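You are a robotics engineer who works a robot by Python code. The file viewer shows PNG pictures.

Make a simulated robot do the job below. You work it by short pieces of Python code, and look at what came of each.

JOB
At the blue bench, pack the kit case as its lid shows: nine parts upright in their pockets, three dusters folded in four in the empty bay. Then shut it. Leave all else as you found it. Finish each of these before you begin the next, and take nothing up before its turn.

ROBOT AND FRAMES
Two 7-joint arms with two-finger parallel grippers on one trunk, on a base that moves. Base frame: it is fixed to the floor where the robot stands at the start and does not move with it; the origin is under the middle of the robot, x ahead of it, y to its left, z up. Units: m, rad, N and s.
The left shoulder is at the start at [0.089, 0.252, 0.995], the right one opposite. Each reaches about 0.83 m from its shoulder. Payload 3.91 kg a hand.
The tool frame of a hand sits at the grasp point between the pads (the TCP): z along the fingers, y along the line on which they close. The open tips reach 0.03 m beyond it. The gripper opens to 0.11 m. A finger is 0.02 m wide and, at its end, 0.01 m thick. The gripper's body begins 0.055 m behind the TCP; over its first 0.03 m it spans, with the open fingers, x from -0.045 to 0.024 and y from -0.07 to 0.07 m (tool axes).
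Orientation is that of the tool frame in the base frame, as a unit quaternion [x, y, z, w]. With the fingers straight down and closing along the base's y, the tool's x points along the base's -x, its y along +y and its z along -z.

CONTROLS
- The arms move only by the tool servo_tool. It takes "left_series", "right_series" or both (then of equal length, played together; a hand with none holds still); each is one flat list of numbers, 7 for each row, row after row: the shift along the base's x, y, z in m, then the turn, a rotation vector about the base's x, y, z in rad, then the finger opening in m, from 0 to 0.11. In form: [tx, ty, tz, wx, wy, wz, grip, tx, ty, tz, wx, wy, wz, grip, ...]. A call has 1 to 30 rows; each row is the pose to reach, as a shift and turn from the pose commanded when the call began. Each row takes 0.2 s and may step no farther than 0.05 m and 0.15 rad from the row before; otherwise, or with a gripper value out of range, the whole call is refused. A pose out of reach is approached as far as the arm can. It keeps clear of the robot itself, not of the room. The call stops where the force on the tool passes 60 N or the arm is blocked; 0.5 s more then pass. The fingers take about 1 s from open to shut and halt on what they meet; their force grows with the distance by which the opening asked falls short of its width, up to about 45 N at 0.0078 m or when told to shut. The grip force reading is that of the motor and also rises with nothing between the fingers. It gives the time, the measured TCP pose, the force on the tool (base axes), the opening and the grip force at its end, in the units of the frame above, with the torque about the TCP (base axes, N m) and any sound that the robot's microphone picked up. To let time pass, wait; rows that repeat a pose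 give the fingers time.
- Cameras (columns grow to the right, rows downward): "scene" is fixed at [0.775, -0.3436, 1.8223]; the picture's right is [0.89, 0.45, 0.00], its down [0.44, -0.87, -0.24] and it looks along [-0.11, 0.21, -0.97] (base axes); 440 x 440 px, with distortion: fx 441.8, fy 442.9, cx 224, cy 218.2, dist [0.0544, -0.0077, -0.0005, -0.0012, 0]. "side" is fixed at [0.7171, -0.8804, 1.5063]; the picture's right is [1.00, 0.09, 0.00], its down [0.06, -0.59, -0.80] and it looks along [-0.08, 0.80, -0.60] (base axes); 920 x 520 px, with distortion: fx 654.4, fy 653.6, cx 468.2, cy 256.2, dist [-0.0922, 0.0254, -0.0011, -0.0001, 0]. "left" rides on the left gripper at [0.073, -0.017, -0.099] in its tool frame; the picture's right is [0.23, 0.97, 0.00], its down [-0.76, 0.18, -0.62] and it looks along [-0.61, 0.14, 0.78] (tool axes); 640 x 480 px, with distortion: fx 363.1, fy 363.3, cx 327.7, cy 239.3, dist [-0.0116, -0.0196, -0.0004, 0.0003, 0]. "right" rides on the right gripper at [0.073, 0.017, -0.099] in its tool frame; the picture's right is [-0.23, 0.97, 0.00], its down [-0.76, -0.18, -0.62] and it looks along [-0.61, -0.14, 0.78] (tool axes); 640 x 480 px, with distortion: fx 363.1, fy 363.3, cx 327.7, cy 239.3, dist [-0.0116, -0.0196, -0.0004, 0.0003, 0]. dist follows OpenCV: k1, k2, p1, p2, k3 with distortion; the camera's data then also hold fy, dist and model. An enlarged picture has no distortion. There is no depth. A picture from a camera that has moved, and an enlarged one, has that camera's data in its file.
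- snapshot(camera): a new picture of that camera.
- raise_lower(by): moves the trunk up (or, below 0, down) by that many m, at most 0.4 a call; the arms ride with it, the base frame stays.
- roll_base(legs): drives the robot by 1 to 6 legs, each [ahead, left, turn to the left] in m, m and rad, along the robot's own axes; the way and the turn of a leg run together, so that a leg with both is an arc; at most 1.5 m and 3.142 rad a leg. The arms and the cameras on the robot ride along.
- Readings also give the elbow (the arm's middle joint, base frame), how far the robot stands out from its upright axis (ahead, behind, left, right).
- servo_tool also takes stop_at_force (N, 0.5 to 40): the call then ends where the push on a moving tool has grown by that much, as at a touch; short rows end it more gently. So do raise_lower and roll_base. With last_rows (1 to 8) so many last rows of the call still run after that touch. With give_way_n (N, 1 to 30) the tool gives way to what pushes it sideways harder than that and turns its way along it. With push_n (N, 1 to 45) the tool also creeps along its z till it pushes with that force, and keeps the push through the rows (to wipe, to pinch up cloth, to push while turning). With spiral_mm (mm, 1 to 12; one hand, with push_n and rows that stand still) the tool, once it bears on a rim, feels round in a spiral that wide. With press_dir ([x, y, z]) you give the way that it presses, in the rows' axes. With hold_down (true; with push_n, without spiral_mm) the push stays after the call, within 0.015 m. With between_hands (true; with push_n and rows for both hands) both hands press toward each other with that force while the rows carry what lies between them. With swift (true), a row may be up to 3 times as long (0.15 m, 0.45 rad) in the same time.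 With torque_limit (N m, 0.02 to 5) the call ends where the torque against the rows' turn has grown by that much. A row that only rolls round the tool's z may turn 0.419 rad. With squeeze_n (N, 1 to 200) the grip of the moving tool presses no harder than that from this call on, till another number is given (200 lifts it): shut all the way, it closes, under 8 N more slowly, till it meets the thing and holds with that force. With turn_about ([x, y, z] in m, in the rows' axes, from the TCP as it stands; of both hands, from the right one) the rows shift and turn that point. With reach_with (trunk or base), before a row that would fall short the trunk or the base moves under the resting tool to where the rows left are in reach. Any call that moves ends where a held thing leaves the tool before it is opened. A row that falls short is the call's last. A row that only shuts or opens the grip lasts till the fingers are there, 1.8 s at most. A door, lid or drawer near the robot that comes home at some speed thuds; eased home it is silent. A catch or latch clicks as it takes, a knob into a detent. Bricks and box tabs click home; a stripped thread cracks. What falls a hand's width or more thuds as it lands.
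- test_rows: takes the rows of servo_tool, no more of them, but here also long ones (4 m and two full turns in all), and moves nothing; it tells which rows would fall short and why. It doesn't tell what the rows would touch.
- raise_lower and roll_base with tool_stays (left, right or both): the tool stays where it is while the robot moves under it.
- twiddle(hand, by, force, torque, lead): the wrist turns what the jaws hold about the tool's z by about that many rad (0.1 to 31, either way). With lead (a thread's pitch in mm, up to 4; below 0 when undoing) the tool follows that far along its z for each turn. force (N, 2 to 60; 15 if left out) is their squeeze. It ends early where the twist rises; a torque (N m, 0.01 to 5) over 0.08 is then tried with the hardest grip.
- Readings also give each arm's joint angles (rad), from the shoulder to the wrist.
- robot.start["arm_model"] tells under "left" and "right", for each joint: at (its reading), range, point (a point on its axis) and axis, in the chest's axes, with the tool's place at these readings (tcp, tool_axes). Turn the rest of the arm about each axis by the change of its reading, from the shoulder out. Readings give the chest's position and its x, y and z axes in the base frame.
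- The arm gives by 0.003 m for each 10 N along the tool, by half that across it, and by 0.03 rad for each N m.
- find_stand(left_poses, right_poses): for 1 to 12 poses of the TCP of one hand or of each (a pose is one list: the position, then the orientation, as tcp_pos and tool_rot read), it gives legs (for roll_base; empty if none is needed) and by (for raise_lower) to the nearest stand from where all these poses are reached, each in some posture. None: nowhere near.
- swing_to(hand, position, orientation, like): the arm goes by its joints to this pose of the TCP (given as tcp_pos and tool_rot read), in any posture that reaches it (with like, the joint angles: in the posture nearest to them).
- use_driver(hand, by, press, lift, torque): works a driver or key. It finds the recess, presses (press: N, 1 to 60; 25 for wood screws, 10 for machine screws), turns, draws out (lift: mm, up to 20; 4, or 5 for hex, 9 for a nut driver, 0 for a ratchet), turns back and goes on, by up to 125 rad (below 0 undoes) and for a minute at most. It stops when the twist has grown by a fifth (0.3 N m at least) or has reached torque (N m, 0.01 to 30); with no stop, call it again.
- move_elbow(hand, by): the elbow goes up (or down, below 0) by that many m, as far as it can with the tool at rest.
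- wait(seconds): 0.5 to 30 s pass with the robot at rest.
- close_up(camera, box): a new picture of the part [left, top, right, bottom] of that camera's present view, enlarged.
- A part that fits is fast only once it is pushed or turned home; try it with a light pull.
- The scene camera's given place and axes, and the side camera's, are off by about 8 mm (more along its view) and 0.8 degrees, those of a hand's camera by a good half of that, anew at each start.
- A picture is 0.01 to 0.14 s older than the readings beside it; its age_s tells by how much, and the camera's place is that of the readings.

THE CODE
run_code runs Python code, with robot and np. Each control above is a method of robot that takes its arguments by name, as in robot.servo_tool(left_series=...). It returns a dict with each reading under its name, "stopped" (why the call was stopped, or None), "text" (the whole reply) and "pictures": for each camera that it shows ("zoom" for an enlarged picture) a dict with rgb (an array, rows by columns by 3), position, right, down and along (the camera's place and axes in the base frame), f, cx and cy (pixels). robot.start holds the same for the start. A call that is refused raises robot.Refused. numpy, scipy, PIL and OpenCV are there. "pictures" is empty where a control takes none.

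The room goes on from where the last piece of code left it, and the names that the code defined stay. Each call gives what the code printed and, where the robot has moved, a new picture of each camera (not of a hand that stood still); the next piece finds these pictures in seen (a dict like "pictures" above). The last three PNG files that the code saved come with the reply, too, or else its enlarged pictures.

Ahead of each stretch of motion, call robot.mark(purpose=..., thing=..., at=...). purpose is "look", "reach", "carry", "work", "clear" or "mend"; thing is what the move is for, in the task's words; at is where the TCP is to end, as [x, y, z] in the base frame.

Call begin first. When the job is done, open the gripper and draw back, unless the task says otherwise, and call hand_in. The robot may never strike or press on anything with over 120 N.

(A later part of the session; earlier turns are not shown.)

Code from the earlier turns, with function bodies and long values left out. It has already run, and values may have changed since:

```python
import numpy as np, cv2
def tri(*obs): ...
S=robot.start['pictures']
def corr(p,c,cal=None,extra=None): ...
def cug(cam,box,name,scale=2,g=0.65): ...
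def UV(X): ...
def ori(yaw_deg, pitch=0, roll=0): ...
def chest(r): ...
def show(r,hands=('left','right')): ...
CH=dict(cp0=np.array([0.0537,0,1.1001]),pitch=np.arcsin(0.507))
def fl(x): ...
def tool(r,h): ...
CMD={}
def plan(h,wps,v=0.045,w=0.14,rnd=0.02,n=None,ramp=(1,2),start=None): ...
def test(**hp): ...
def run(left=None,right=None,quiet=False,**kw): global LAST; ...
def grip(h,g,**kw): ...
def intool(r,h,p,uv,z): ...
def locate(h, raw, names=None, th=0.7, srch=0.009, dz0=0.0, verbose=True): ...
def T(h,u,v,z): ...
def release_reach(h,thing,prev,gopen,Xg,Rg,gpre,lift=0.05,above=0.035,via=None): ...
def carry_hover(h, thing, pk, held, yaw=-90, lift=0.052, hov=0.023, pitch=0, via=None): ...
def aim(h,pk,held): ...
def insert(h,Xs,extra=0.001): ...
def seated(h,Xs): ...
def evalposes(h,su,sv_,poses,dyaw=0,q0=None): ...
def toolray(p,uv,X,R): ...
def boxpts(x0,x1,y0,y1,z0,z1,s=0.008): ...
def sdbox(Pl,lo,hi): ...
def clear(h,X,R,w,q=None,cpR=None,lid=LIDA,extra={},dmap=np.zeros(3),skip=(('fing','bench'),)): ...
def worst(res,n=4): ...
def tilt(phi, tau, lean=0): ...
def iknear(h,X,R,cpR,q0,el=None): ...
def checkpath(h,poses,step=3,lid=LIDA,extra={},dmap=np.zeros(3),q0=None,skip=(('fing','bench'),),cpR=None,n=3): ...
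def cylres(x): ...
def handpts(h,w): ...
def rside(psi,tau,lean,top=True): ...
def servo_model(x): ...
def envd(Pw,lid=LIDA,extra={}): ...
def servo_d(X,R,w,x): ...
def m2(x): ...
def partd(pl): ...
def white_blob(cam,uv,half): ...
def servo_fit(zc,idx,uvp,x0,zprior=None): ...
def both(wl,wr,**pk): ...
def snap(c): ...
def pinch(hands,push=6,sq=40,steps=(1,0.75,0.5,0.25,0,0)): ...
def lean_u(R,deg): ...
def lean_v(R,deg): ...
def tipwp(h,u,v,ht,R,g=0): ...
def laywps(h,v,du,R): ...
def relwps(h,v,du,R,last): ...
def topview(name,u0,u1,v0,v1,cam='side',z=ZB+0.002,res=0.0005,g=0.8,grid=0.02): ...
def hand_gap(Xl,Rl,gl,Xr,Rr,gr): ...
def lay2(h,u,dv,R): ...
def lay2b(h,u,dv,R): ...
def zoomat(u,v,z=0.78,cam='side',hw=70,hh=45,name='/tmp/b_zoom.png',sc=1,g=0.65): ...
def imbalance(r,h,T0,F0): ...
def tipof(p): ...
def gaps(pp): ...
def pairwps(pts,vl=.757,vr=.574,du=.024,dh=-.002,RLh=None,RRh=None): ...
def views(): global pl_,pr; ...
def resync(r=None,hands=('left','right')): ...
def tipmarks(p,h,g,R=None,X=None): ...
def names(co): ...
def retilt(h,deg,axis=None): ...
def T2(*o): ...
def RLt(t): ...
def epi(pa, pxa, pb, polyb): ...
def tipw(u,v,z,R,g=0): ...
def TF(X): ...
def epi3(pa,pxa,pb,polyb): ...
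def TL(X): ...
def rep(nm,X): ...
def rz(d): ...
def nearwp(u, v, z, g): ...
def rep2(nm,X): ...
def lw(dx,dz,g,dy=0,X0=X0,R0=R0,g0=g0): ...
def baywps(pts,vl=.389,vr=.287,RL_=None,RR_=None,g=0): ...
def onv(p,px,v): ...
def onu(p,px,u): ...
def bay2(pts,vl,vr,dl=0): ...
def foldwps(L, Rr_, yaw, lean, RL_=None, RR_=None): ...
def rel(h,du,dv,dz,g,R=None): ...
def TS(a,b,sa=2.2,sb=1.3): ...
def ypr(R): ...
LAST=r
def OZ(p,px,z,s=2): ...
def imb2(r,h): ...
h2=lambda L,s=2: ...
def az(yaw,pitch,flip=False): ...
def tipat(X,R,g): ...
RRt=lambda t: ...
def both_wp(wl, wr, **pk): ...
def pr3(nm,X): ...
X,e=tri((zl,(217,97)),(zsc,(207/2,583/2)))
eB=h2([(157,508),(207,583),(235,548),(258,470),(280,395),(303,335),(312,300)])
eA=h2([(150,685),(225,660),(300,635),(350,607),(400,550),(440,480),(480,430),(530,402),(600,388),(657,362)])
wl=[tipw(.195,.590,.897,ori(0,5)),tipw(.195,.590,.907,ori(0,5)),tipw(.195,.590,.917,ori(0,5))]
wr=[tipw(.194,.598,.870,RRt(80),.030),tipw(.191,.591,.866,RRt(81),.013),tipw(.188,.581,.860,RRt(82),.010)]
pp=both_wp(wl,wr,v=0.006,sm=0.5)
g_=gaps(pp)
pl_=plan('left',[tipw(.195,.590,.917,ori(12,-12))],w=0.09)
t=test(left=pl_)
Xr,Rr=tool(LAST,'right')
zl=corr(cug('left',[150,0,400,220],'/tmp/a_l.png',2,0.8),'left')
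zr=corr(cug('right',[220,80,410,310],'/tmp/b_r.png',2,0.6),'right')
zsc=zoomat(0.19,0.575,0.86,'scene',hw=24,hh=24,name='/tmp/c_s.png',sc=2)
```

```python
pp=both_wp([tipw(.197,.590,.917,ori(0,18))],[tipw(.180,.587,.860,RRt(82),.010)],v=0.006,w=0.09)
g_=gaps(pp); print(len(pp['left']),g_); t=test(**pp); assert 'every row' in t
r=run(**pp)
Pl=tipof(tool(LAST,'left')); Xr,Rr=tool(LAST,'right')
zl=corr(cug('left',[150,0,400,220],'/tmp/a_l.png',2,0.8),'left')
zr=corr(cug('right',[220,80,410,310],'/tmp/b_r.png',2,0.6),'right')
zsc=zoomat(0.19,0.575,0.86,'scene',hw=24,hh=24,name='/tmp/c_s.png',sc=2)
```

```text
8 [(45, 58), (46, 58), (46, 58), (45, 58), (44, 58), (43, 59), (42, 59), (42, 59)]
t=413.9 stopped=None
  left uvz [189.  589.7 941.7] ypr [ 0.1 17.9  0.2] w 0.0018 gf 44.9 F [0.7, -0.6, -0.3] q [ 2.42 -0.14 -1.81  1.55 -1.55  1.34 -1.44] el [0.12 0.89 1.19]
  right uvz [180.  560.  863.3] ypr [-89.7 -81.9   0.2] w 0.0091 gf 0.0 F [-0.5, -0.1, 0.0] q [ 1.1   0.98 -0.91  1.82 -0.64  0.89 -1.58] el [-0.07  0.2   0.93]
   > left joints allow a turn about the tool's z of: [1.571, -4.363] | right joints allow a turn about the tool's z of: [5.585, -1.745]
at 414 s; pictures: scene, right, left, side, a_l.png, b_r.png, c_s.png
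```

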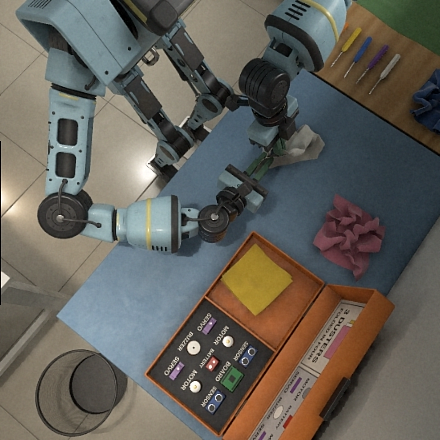

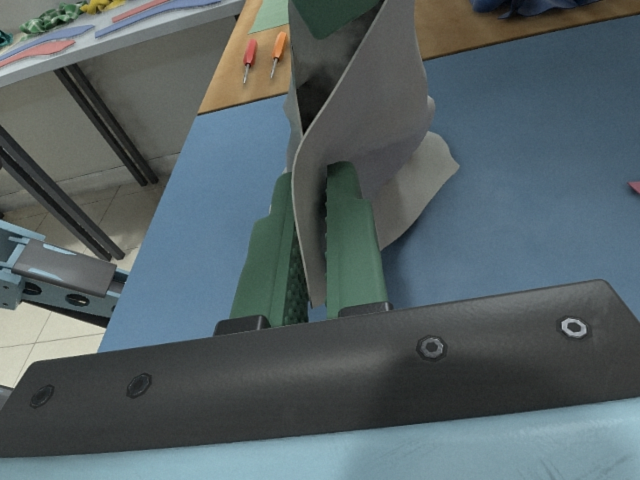

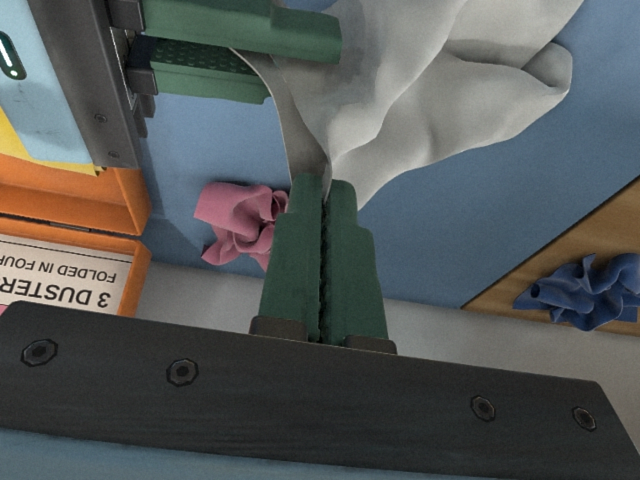

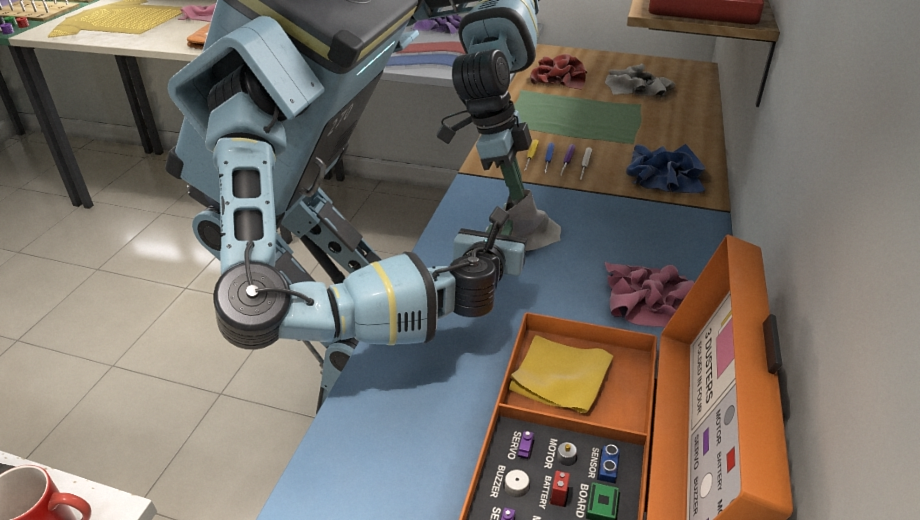

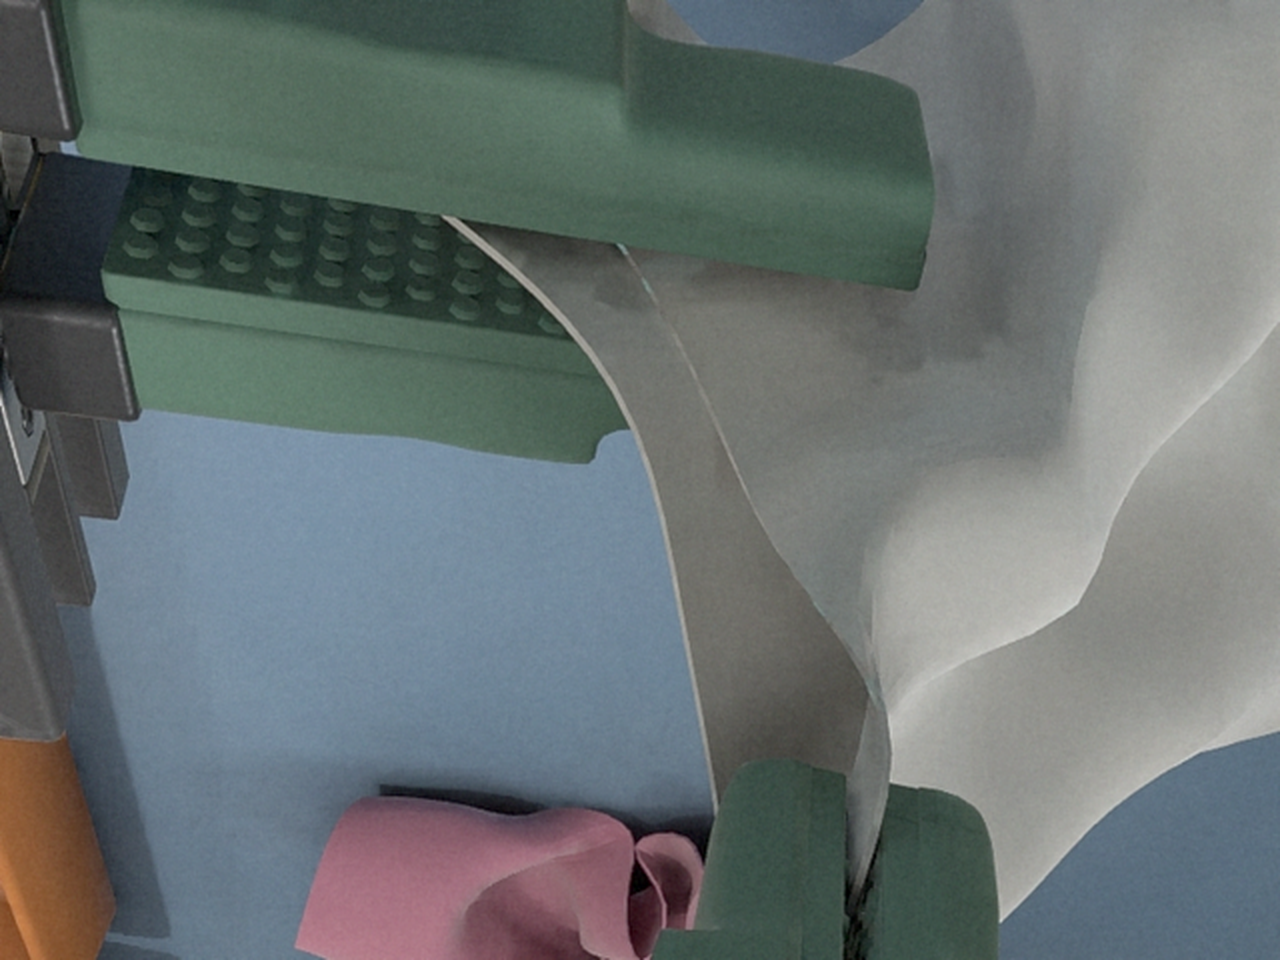

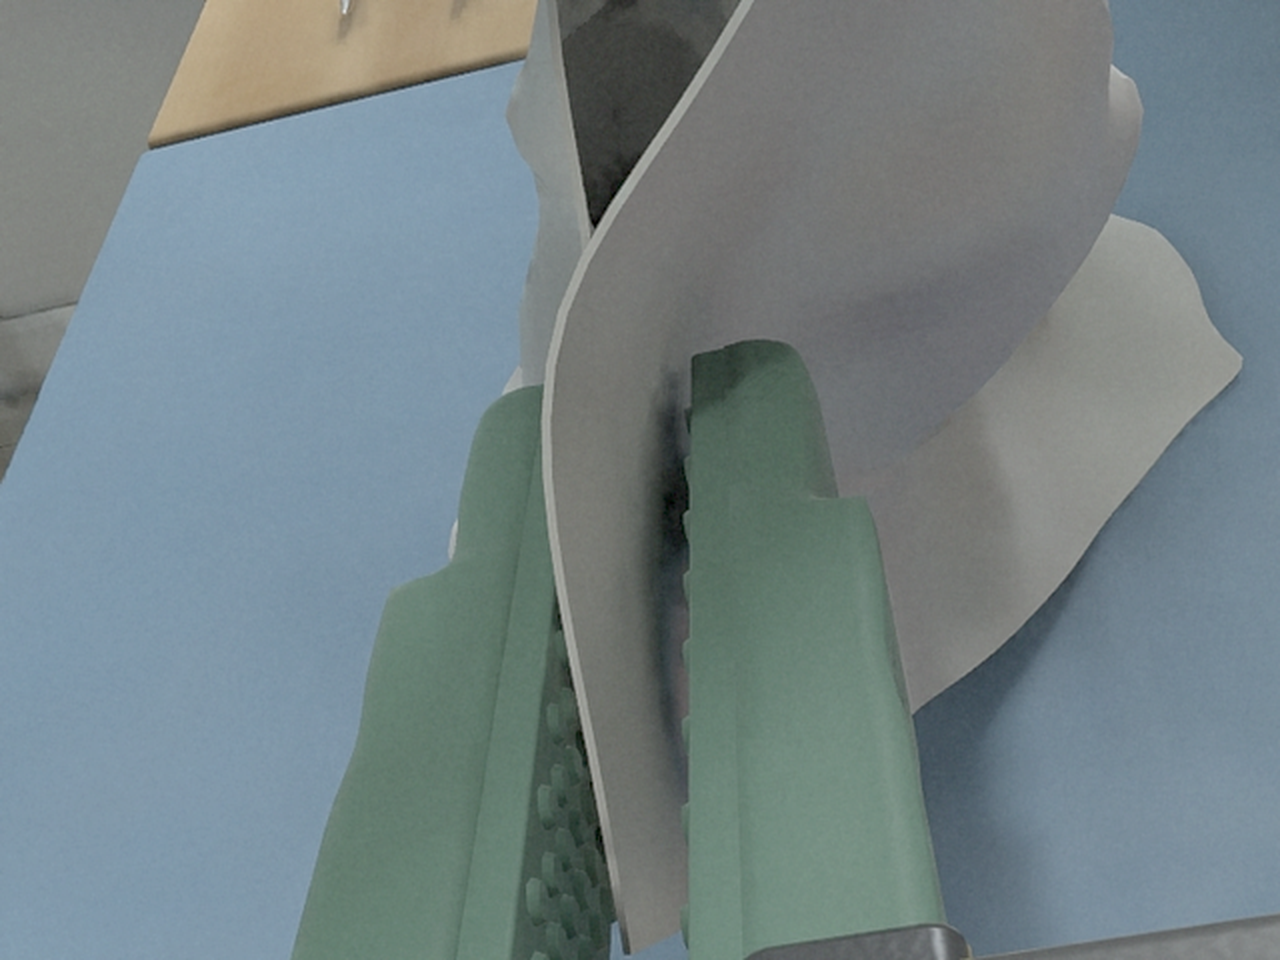

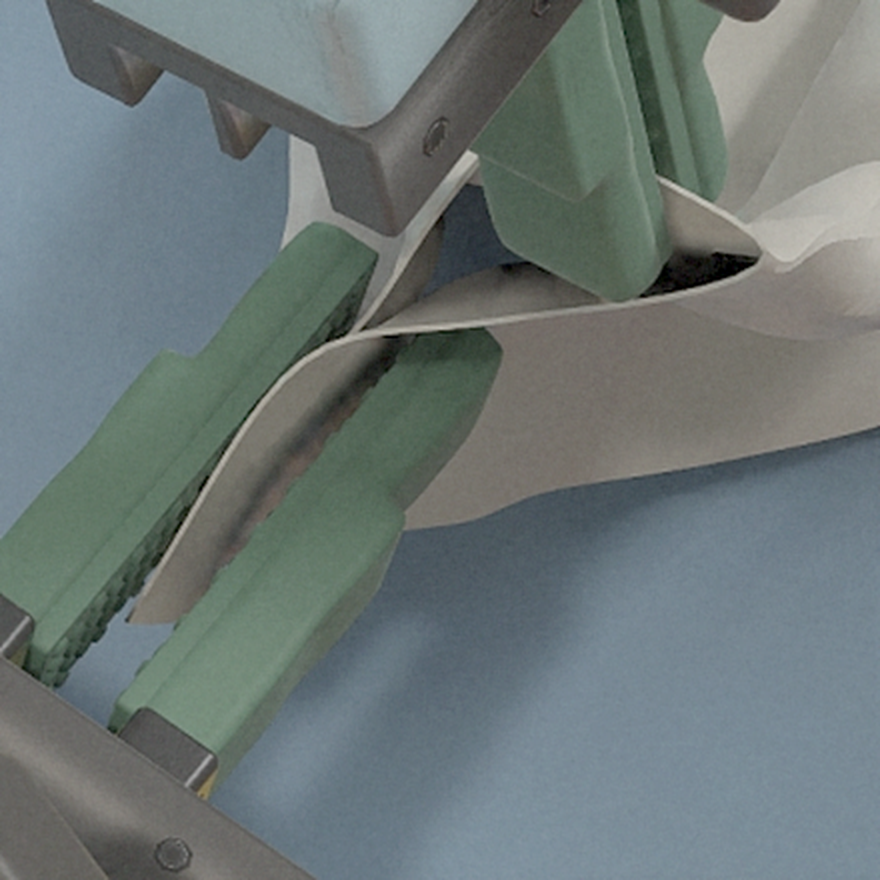

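```python
X,e=tri((zr,(313,476.5)),(zsc,(65,311))); print('A corner',TF(X),e,round(1000*np.linalg.norm(X-Pl)))
eA=h2([(130,622),(165,560),(215,468),(262,398),(305,358),(360,335),(450,325),(600,308),(700,290),(760,258)])
for p in h2([(445,215),(520,275),(590,355),(640,450),(672,570),(700,710)]): print('A edge',TF(epi3(zl,p,zsc,eA)))
eB=h2([(330,360),(358,330),(385,285),(410,245),(440,200),(470,160)])
for p in h2([(620,247),(680,345),(740,475),(790,570),(850,650)]): print('B edge',TF(epi3(zl,p,zsc,eB)))
print('left tip',TF(Pl))
zl2=corr(cug('left',[200,0,330,70],'/tmp/a_l.png',1.5,0.8),'left')
zs=zoomat(0.18,0.57,0.85,'side',hw=30,hh=22,name='/tmp/d_s.png',sc=1)
```

```text
A corner [-15.6  -6.7 -23.4] [0.0018, 0.0018] 89
A edge [  4.5  -7.6 -17.1]
A edge [ 12.4  -7.9 -10. ]
A edge [20.8 -6.8 -3.5]
A edge [27.9 -3.   1.3]
A edge [35.   3.9  4.9]
A edge [43.  12.9  8.5]
B edge [11.8 -7.7  3. ]
B edge [15.4 -4.9  5.5]
B edge [28.8 -2.6 10.3]
B edge [39.7 -1.8 14.6]
B edge [47.9 -1.  19.5]
left tip [57.  17.1 22. ]
at 414 s; pictures: a_l.png, d_s.png
```

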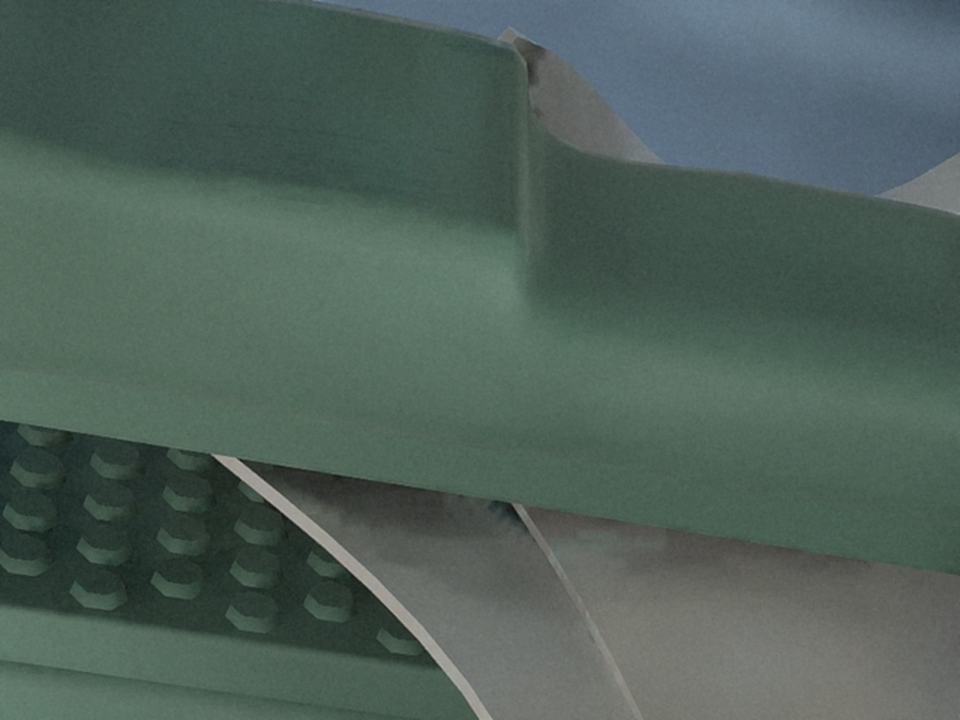

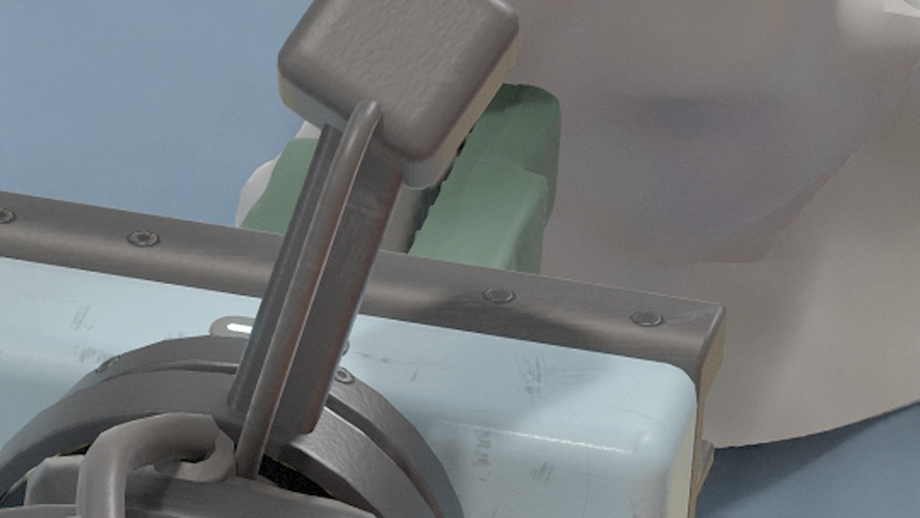

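```python
X0,R0,g0=CMD['right']
rows=plan('right',[(X0+R0.apply([-.012,0,-.019]),R0,.010)],v=0.007)
r=run(right=rows)
Xr,Rr=tool(LAST,'right')
zl=corr(cug('left',[130,0,400,200],'/tmp/a_l.png',2,0.8),'left')
zr=corr(cug('right',[220,80,410,310],'/tmp/b_r.png',2,0.6),'right')
zsc=zoomat(0.185,0.565,0.86,'scene',hw=24,hh=24,name='/tmp/c_s.png',sc=2)
```

```text
t=415.1 stopped=None
  right uvz [180.6 539.8 854.4] ypr [-89.3 -82.    0.5] w 0.0091 gf 0.1 F [-0.5, 0.3, -0.1] q [ 1.07  1.   -0.88  1.78 -0.61  0.94 -1.63] el [-0.08  0.2   0.94]
   > right joints allow a turn about the tool's z of: [5.585, -1.745]
at 415 s; pictures: scene, right, side, a_l.png, b_r.png, c_s.png
```

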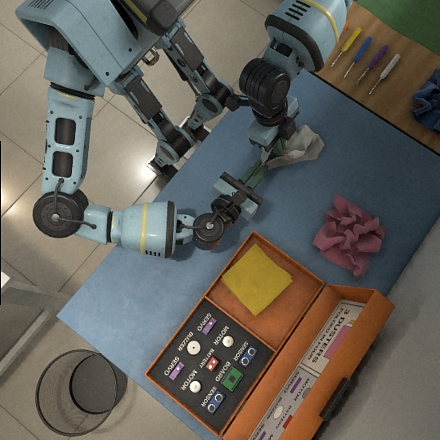

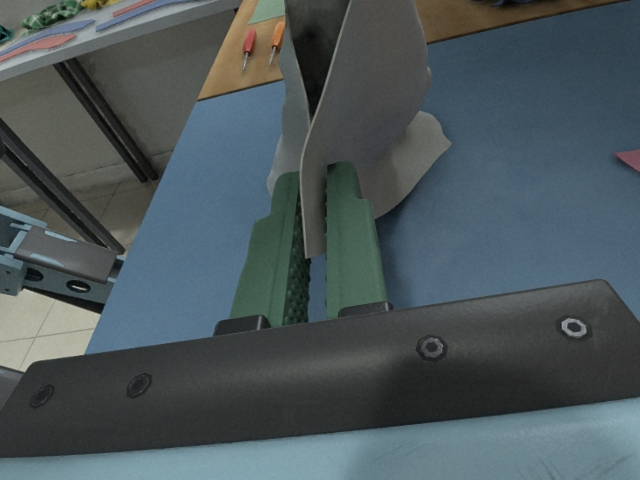

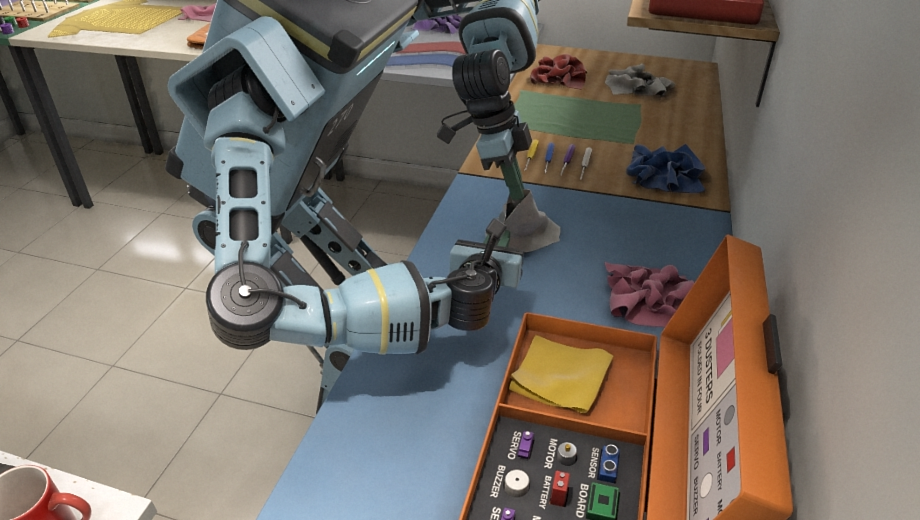

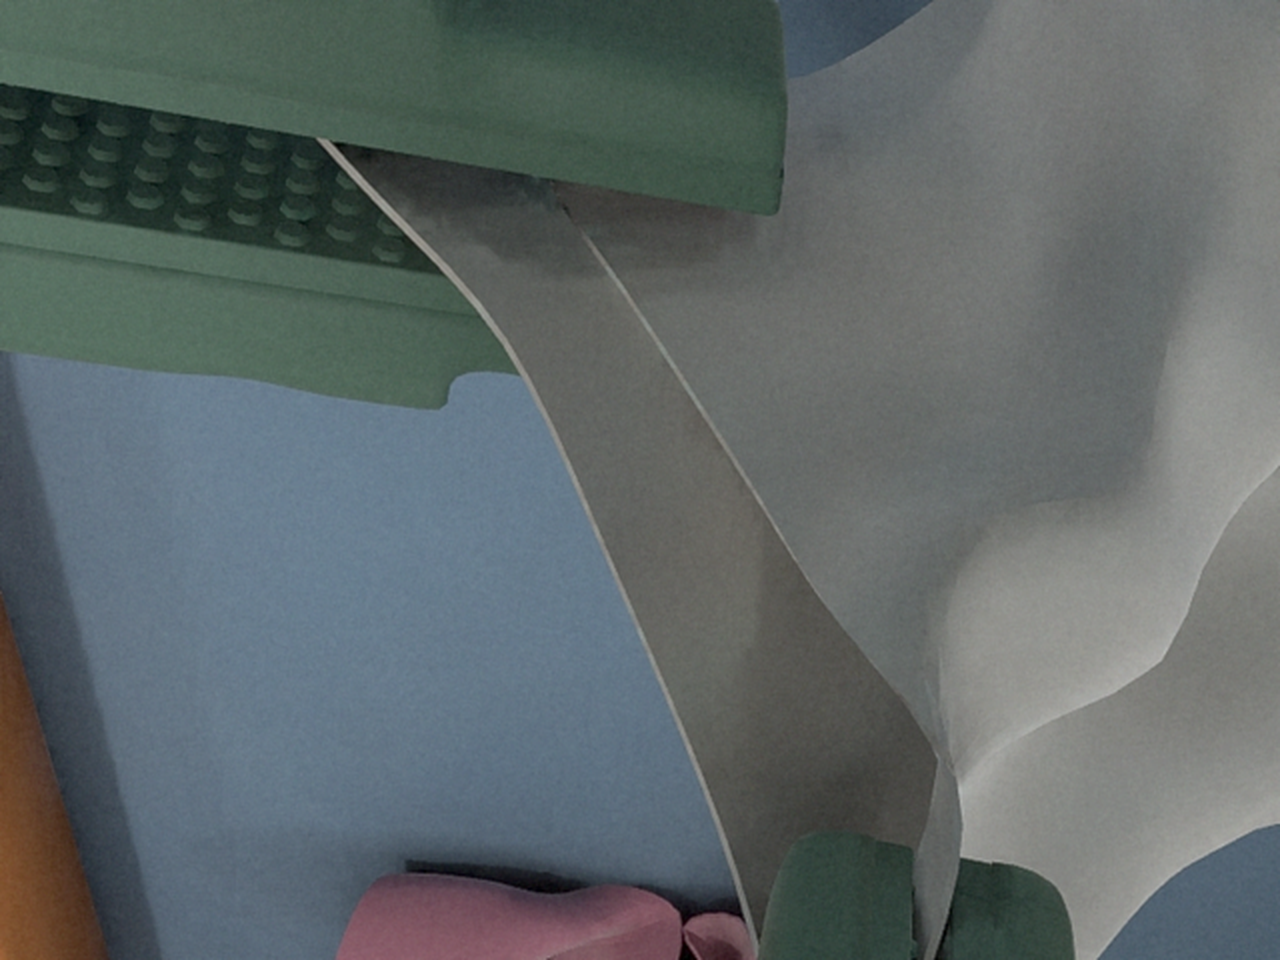

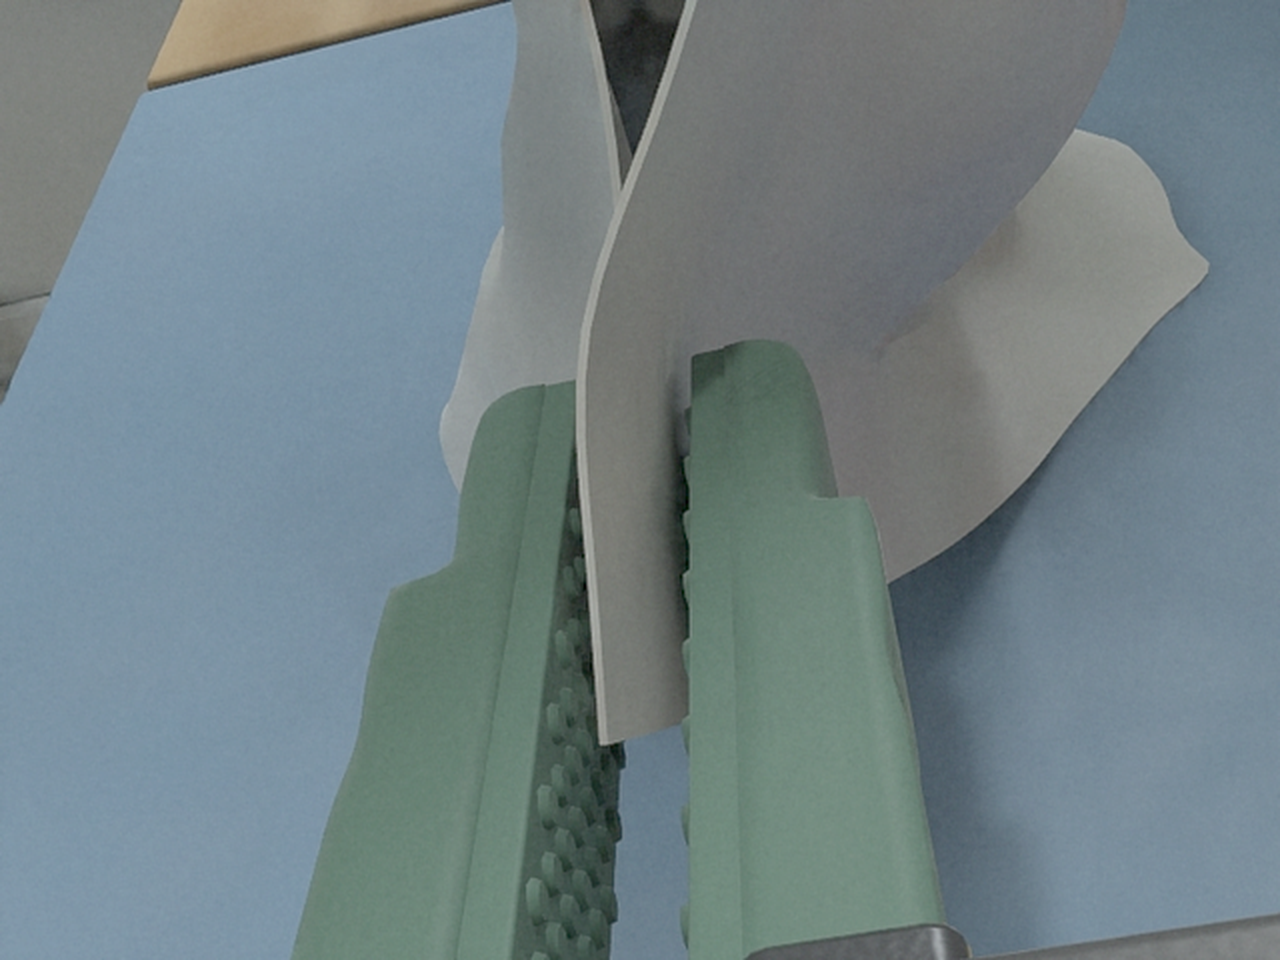

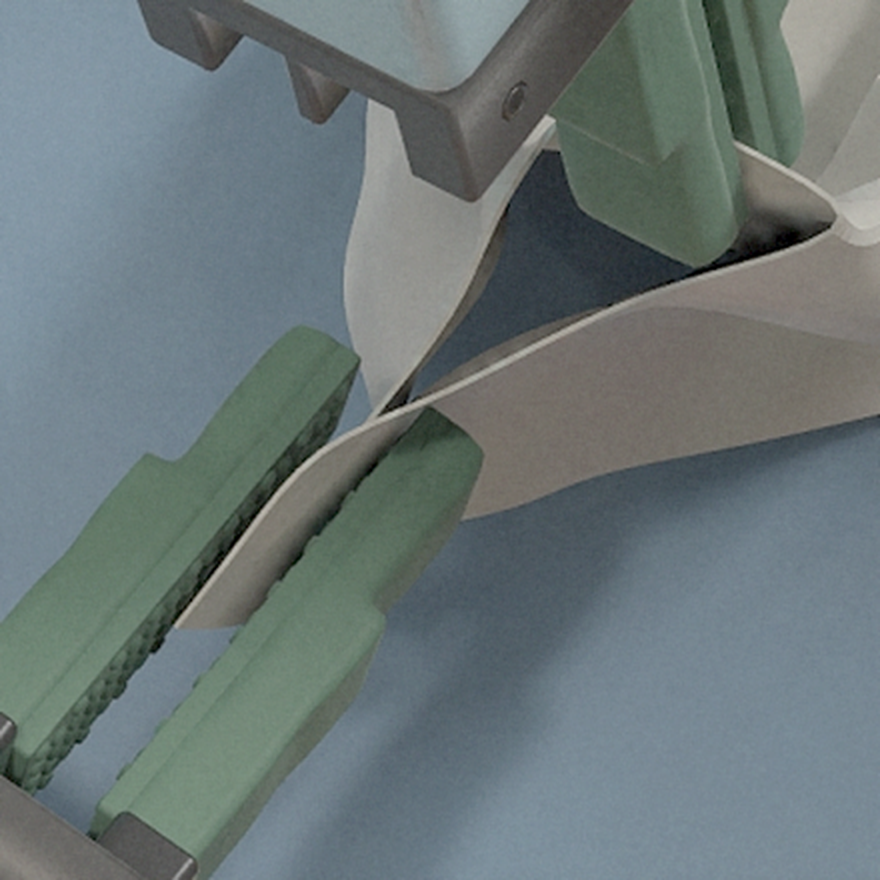

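```python
import inspect
from PIL import Image
for c in ['right','left','side','scene']:
    S[c]=robot.snapshot(camera=c)['pictures'][c]
im=np.zeros((480,1280,3),np.uint8); im[:,:640]=S['left']['rgb']; im[:,640:]=S['right']['rgb']
Image.fromarray(im).save('/tmp/a_hands.png')
Image.fromarray(S['side']['rgb']).save('/tmp/b_side.png')
Image.fromarray(S['scene']['rgb']).resize((880,880),Image.LANCZOS).save('/tmp/c_scene.png')
show(LAST,['left','right'])
for h in CMD: print(h,np.round(UV(tipof(CMD[h]))*1000),CMD[h][2])
print(CH)
```

```text
t=415.1 stopped=None
  left uvz [189.1 589.9 941.5] ypr [ 0.1 17.9  0.1] w 0.0018 gf 44.9 F [0.6, -0.7, -0.3] q [ 2.42 -0.14 -1.81  1.55 -1.55  1.34 -1.44] el [0.12 0.89 1.19]
  right uvz [180.6 539.8 854.4] ypr [-89.3 -82.    0.5] w 0.0091 gf 0.1 F [-0.5, 0.3, -0.1] q [ 1.07  1.   -0.88  1.78 -0.61  0.94 -1.63] el [-0.08  0.2   0.94]
left [197. 590. 917.] 0.0
right [180. 567. 851.] 0.01
{'cp0': array([0.0537, 0.    , 1.1001]), 'pitch': np.float64(0.5317007169557096)}
at 415 s; pictures: a_hands.png, b_side.png, c_scene.png
```

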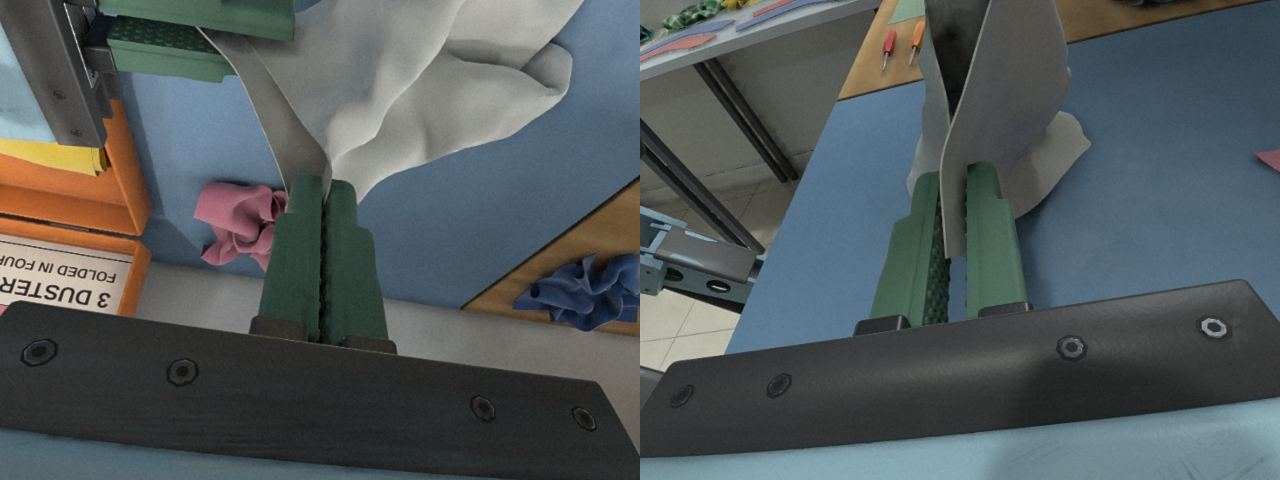

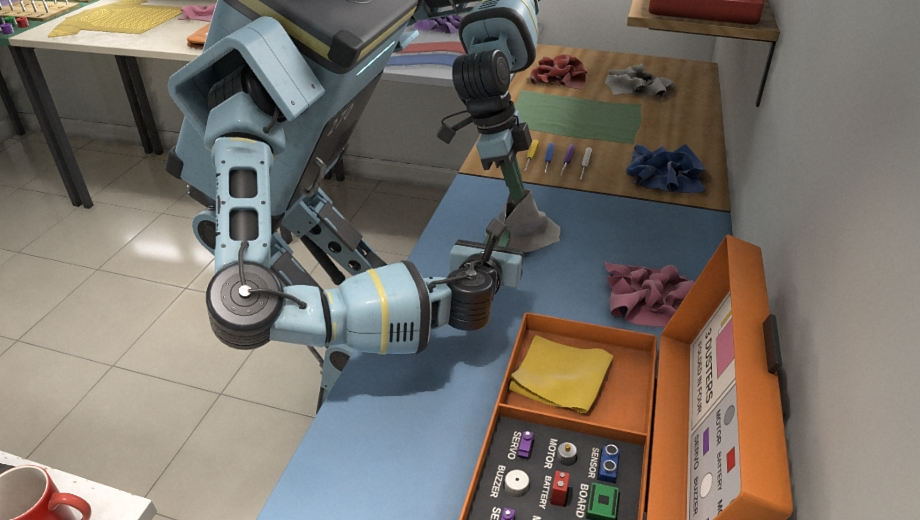

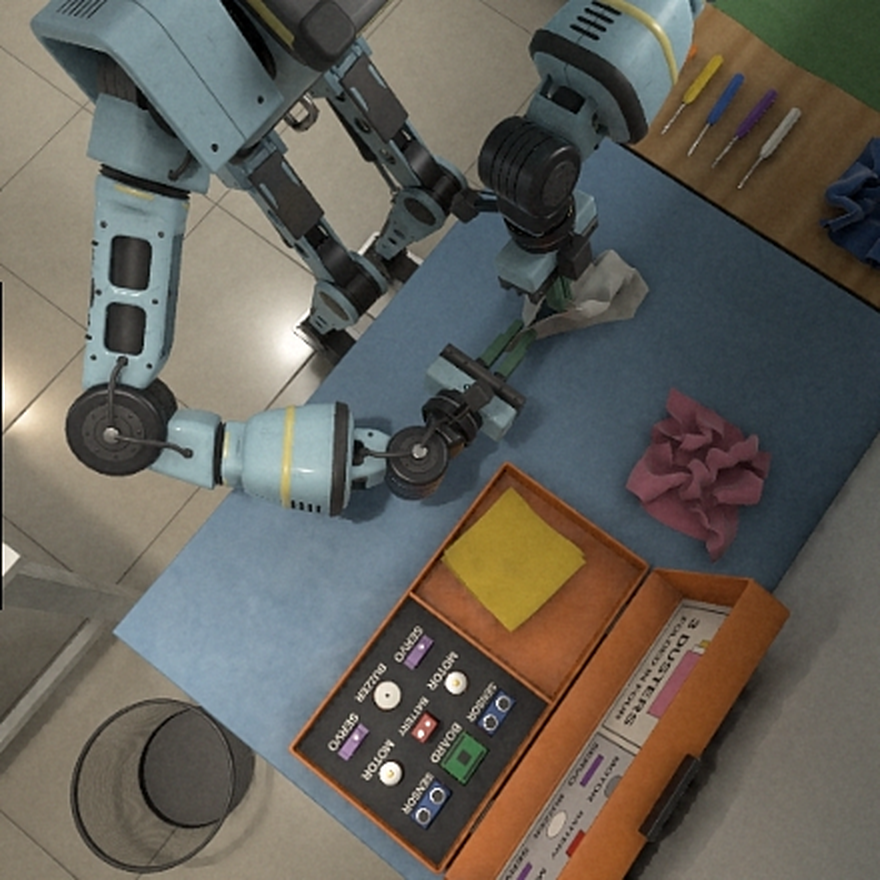

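```python
def swing_pts(Mpts,angs,ds,dus):
    out=[]
    for M,a,d,du in zip(Mpts,angs,ds,dus):
        a=np.radians(a); out.append((M[0]+du,M[1]-d*np.sin(a),M[2]-d*np.cos(a)))
    return out
Mp=[(.199,.597,.955),(.202,.606,1.01),(.205,.615,1.065)]
Cp=swing_pts(Mp,[42,68,90],[.078,.086,.092],[-.010,-.004,0])
RLg=lean_v(ori(0,5),-22)
wl=[tipw(*Mp[0],lean_v(ori(0,14),-7)),tipw(*Mp[1],lean_v(ori(0,9),-15)),tipw(*Mp[2],RLg)]
wr=[tipw(*Cp[0],RRt(66)),tipw(*Cp[1],RRt(46)),tipw(*Cp[2],RRt(27))]
sv=CMD['right'][2]; CMD['right'][2]=0
pp=both_wp(wl,wr,v=0.025,w=0.11)
CMD['right'][2]=sv
print(len(pp['left']),gaps(pp))
print(test(**pp))
checkpath('right',pp['right'],3); checkpath('left',pp['left'],3)
```

```text
11 [(55, 72), (57, 75), (59, 77), (61, 79), (63, 80), (66, 83), (67, 85), (63, 86), (58, 88), (55, 90), (54, 91)]
every row is in reach
0 [182. 535. 868.] e0.000 m0.69 el [-0.08  0.19  0.95] [('body-case', 57), ('body-bench', 68), ('wrist-case', 73)]
3 [192. 516. 935.] e0.000 m0.57 el [-0.06  0.17  1.01] [('body-case', 127), ('fing-case', 150), ('body-bench', 157)]
6 [ 199.  508. 1009.] e0.000 m0.57 el [-0.02  0.18  1.06] [('fing-case', 201), ('body-case', 219), ('elbow-bench', 229)]
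9 [ 204.  511. 1079.] e0.000 m0.39 el [0.02 0.21 1.1 ] [('fing-case', 261), ('elbow-bench', 274), ('upper-bench', 279)]
10 [ 205.  511. 1088.] e0.000 m0.35 el [0.03 0.22 1.11] [('fing-case', 270), ('elbow-bench', 282), ('body-lid', 285)]
0 [190. 593. 952.] e0.000 m0.29 el [0.12 0.9  1.2 ] [('elbow-shelf', 146), ('upper-shelf', 153), ('fore-shelf', 162)]
3 [194. 604. 997.] e0.000 m0.41 el [0.12 0.94 1.2 ] [('elbow-shelf', 137), ('fore-shelf', 140), ('upper-shelf', 150)]
6 [ 199.  614. 1043.] e0.000 m0.50 el [0.12 0.97 1.21] [('elbow-shelf', 129), ('fore-shelf', 129), ('upper-shelf', 150)]
9 [ 202.  624. 1083.] e0.000 m0.52 el [0.12 0.99 1.21] [('fore-shelf', 124), ('elbow-shelf', 125), ('upper-shelf', 153)]
10 [ 203.  625. 1089.] e0.000 m0.52 el [0.12 0.99 1.21] [('fore-shelf', 123), ('elbow-shelf', 125), ('upper-shelf', 153)]
at 415 s; pictures: scene, side
```

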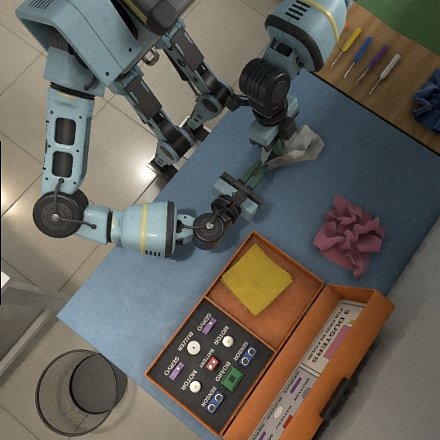

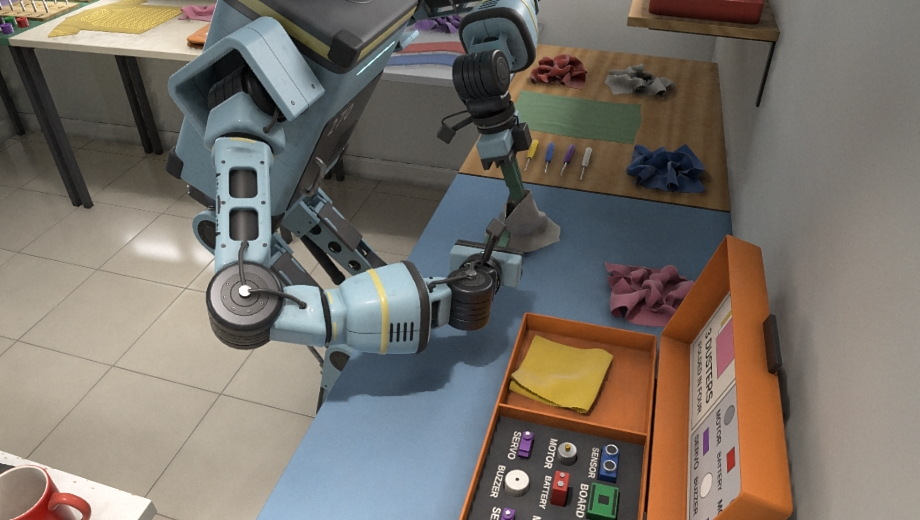

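```python
robot.mark(purpose='reach',thing='two corners of the grey duster',at=fl(CMD['right'][0]))
r=grip('right',0,squeeze_n=4)
F0={h:np.array(r[h+'_force']) if h+'_force' in r else None for h in ('left','right')}
print([k for k in r.keys()])
if r['right_opening']>0.001 if 'right_opening' in r else True:
    robot.mark(purpose='work',thing='fold the grey duster in half',at=fl(pp['right'][-1][0]))
    r=run(**pp)
```

```text
t=416.1 stopped=None
  right uvz [180.3 539.3 854.5] ypr [-89.3 -82.    0.5] w 0.0024 gf 5.2 F [-0.3, -0.1, -0.1] q [ 1.07  1.   -0.88  1.78 -0.61  0.94 -1.63] el [-0.08  0.2   0.93]
   > right joints allow a turn about the tool's z of: [5.585, -1.745]
['stopped', 'text', 'clock', 'left_tcp_pos', 'left_tool_rot', 'left_contact_force', 'left_mean force', 'left_wrist_torque', 'left_gripper_width', 'left_finger_force', 'left_joint angles', 'left_elbow', 'right_tcp_pos', 'right_tool_rot', 'right_contact_force', 'right_mean force', 'right_wrist_torque', 'right_gripper_width', 'right_finger_force', 'right_joint angles', 'right_elbow', "right joints allow a turn about the tool's z of", 'trunk travel left (down, up)', 'robot x, y, heading', 'stands out', 'chest position', 'chest axes', 'pictures']
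t=418.8 stopped=None
  left uvz [ 202.3  623.  1089.1] ypr [  1.9   5.  -22.6] w 0.0018 gf 44.9 F [-1.1, -6.4, 1.2] q [ 2.45  0.17 -1.48  1.56 -1.27  1.31 -1.68] el [0.12 0.99 1.21]
  right uvz [ 204.4  511.7 1087.7] ypr [-89.9 -27.1   0.1] w 0.0024 gf 5.3 F [-0.6, 6.6, -0.6] q [ 2.1   0.9  -1.06  1.84 -1.16  1.66 -0.52] el [0.03 0.22 1.11]
   > left joints allow a turn about the tool's z of: [1.222, -5.061] | right joints allow a turn about the tool's z of: [3.665, -2.443]
at 419 s; pictures: scene, right, left, side
```

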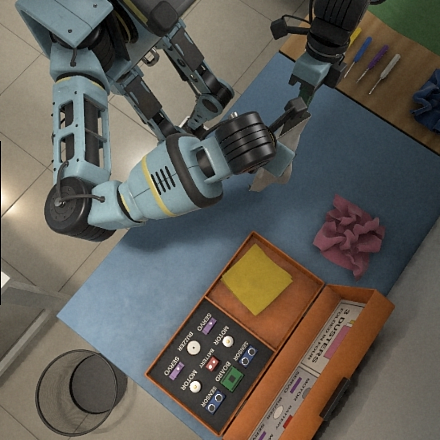

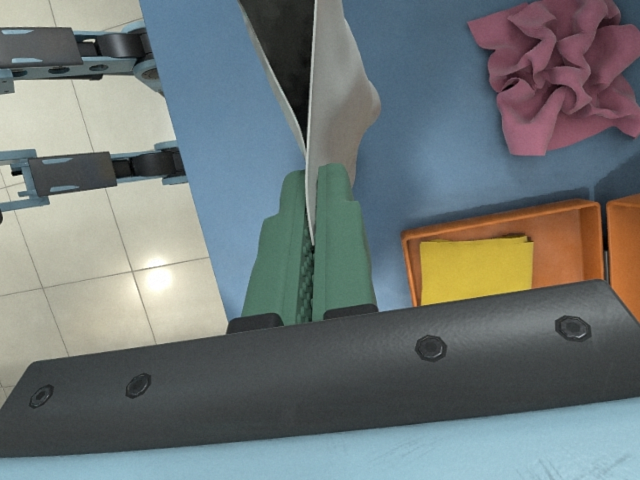

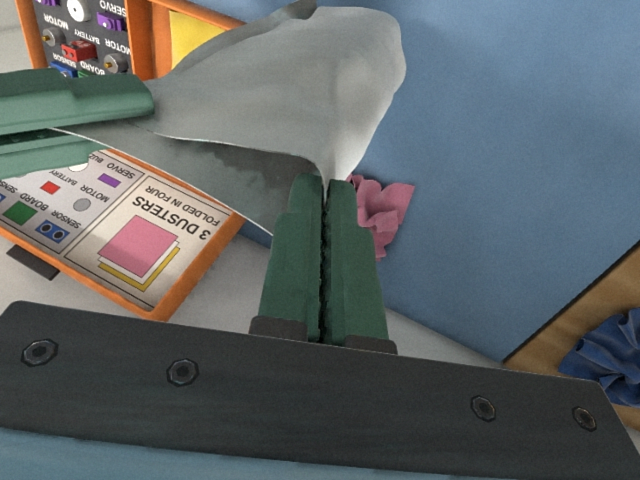

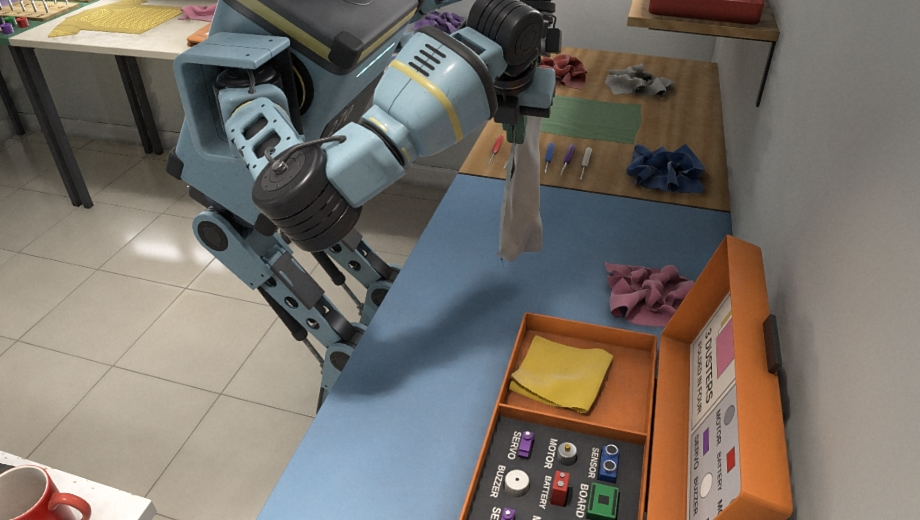

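```python
import time; time.sleep(2)
Z=zoomat(.205,.57,.93,'side',70,95,'/tmp/b_zoom.png',1,0.7)
Zl=corr(cug('left',[0,0,480,300],'/tmp/a_l.png',1,0.7),'left')
Zr=corr(cug('right',[200,0,460,280],'/tmp/c_r.png',1,0.7),'right')
print(Z['rgb'].shape,Zl['rgb'].shape,Zr['rgb'].shape)
```

```text
(518, 920, 3) (480, 640, 3) (480, 640, 3)
at 419 s; pictures: b_zoom.png, a_l.png, c_r.png
```

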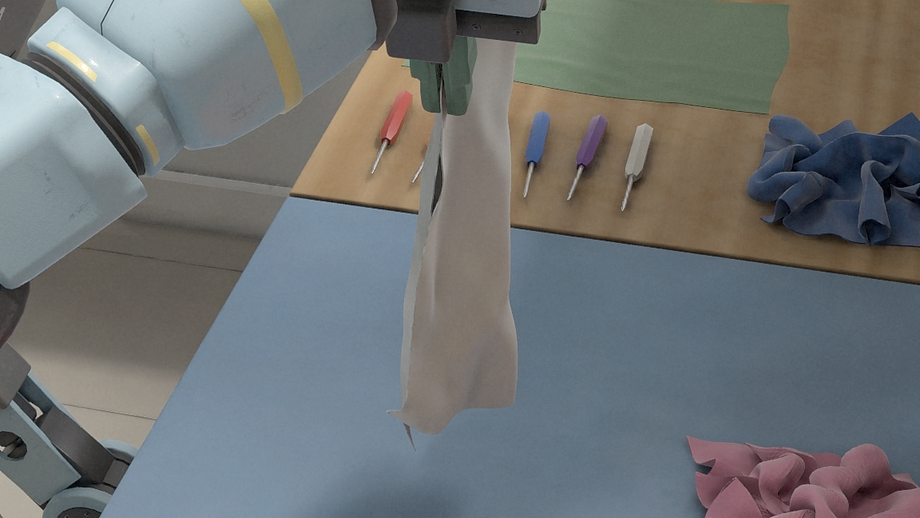

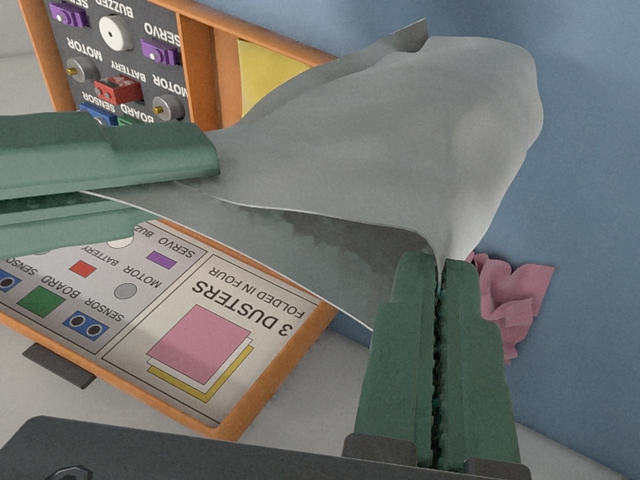

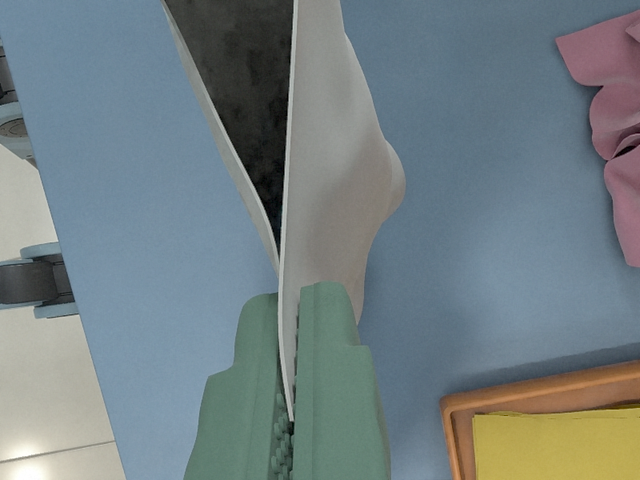

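```python
Z=zoomat(.205,.56,.83,'side',45,30,'/tmp/b_zoom.png',1,0.7)
Zl=corr(cug('left',[200,0,420,150],'/tmp/a_l.png',1,0.7),'left')
Zs=zoomat(.205,.57,.86,'scene',45,45,'/tmp/c_s.png',2,0.7)
```

```text
at 419 s; pictures: b_zoom.png, a_l.png, c_s.png
```

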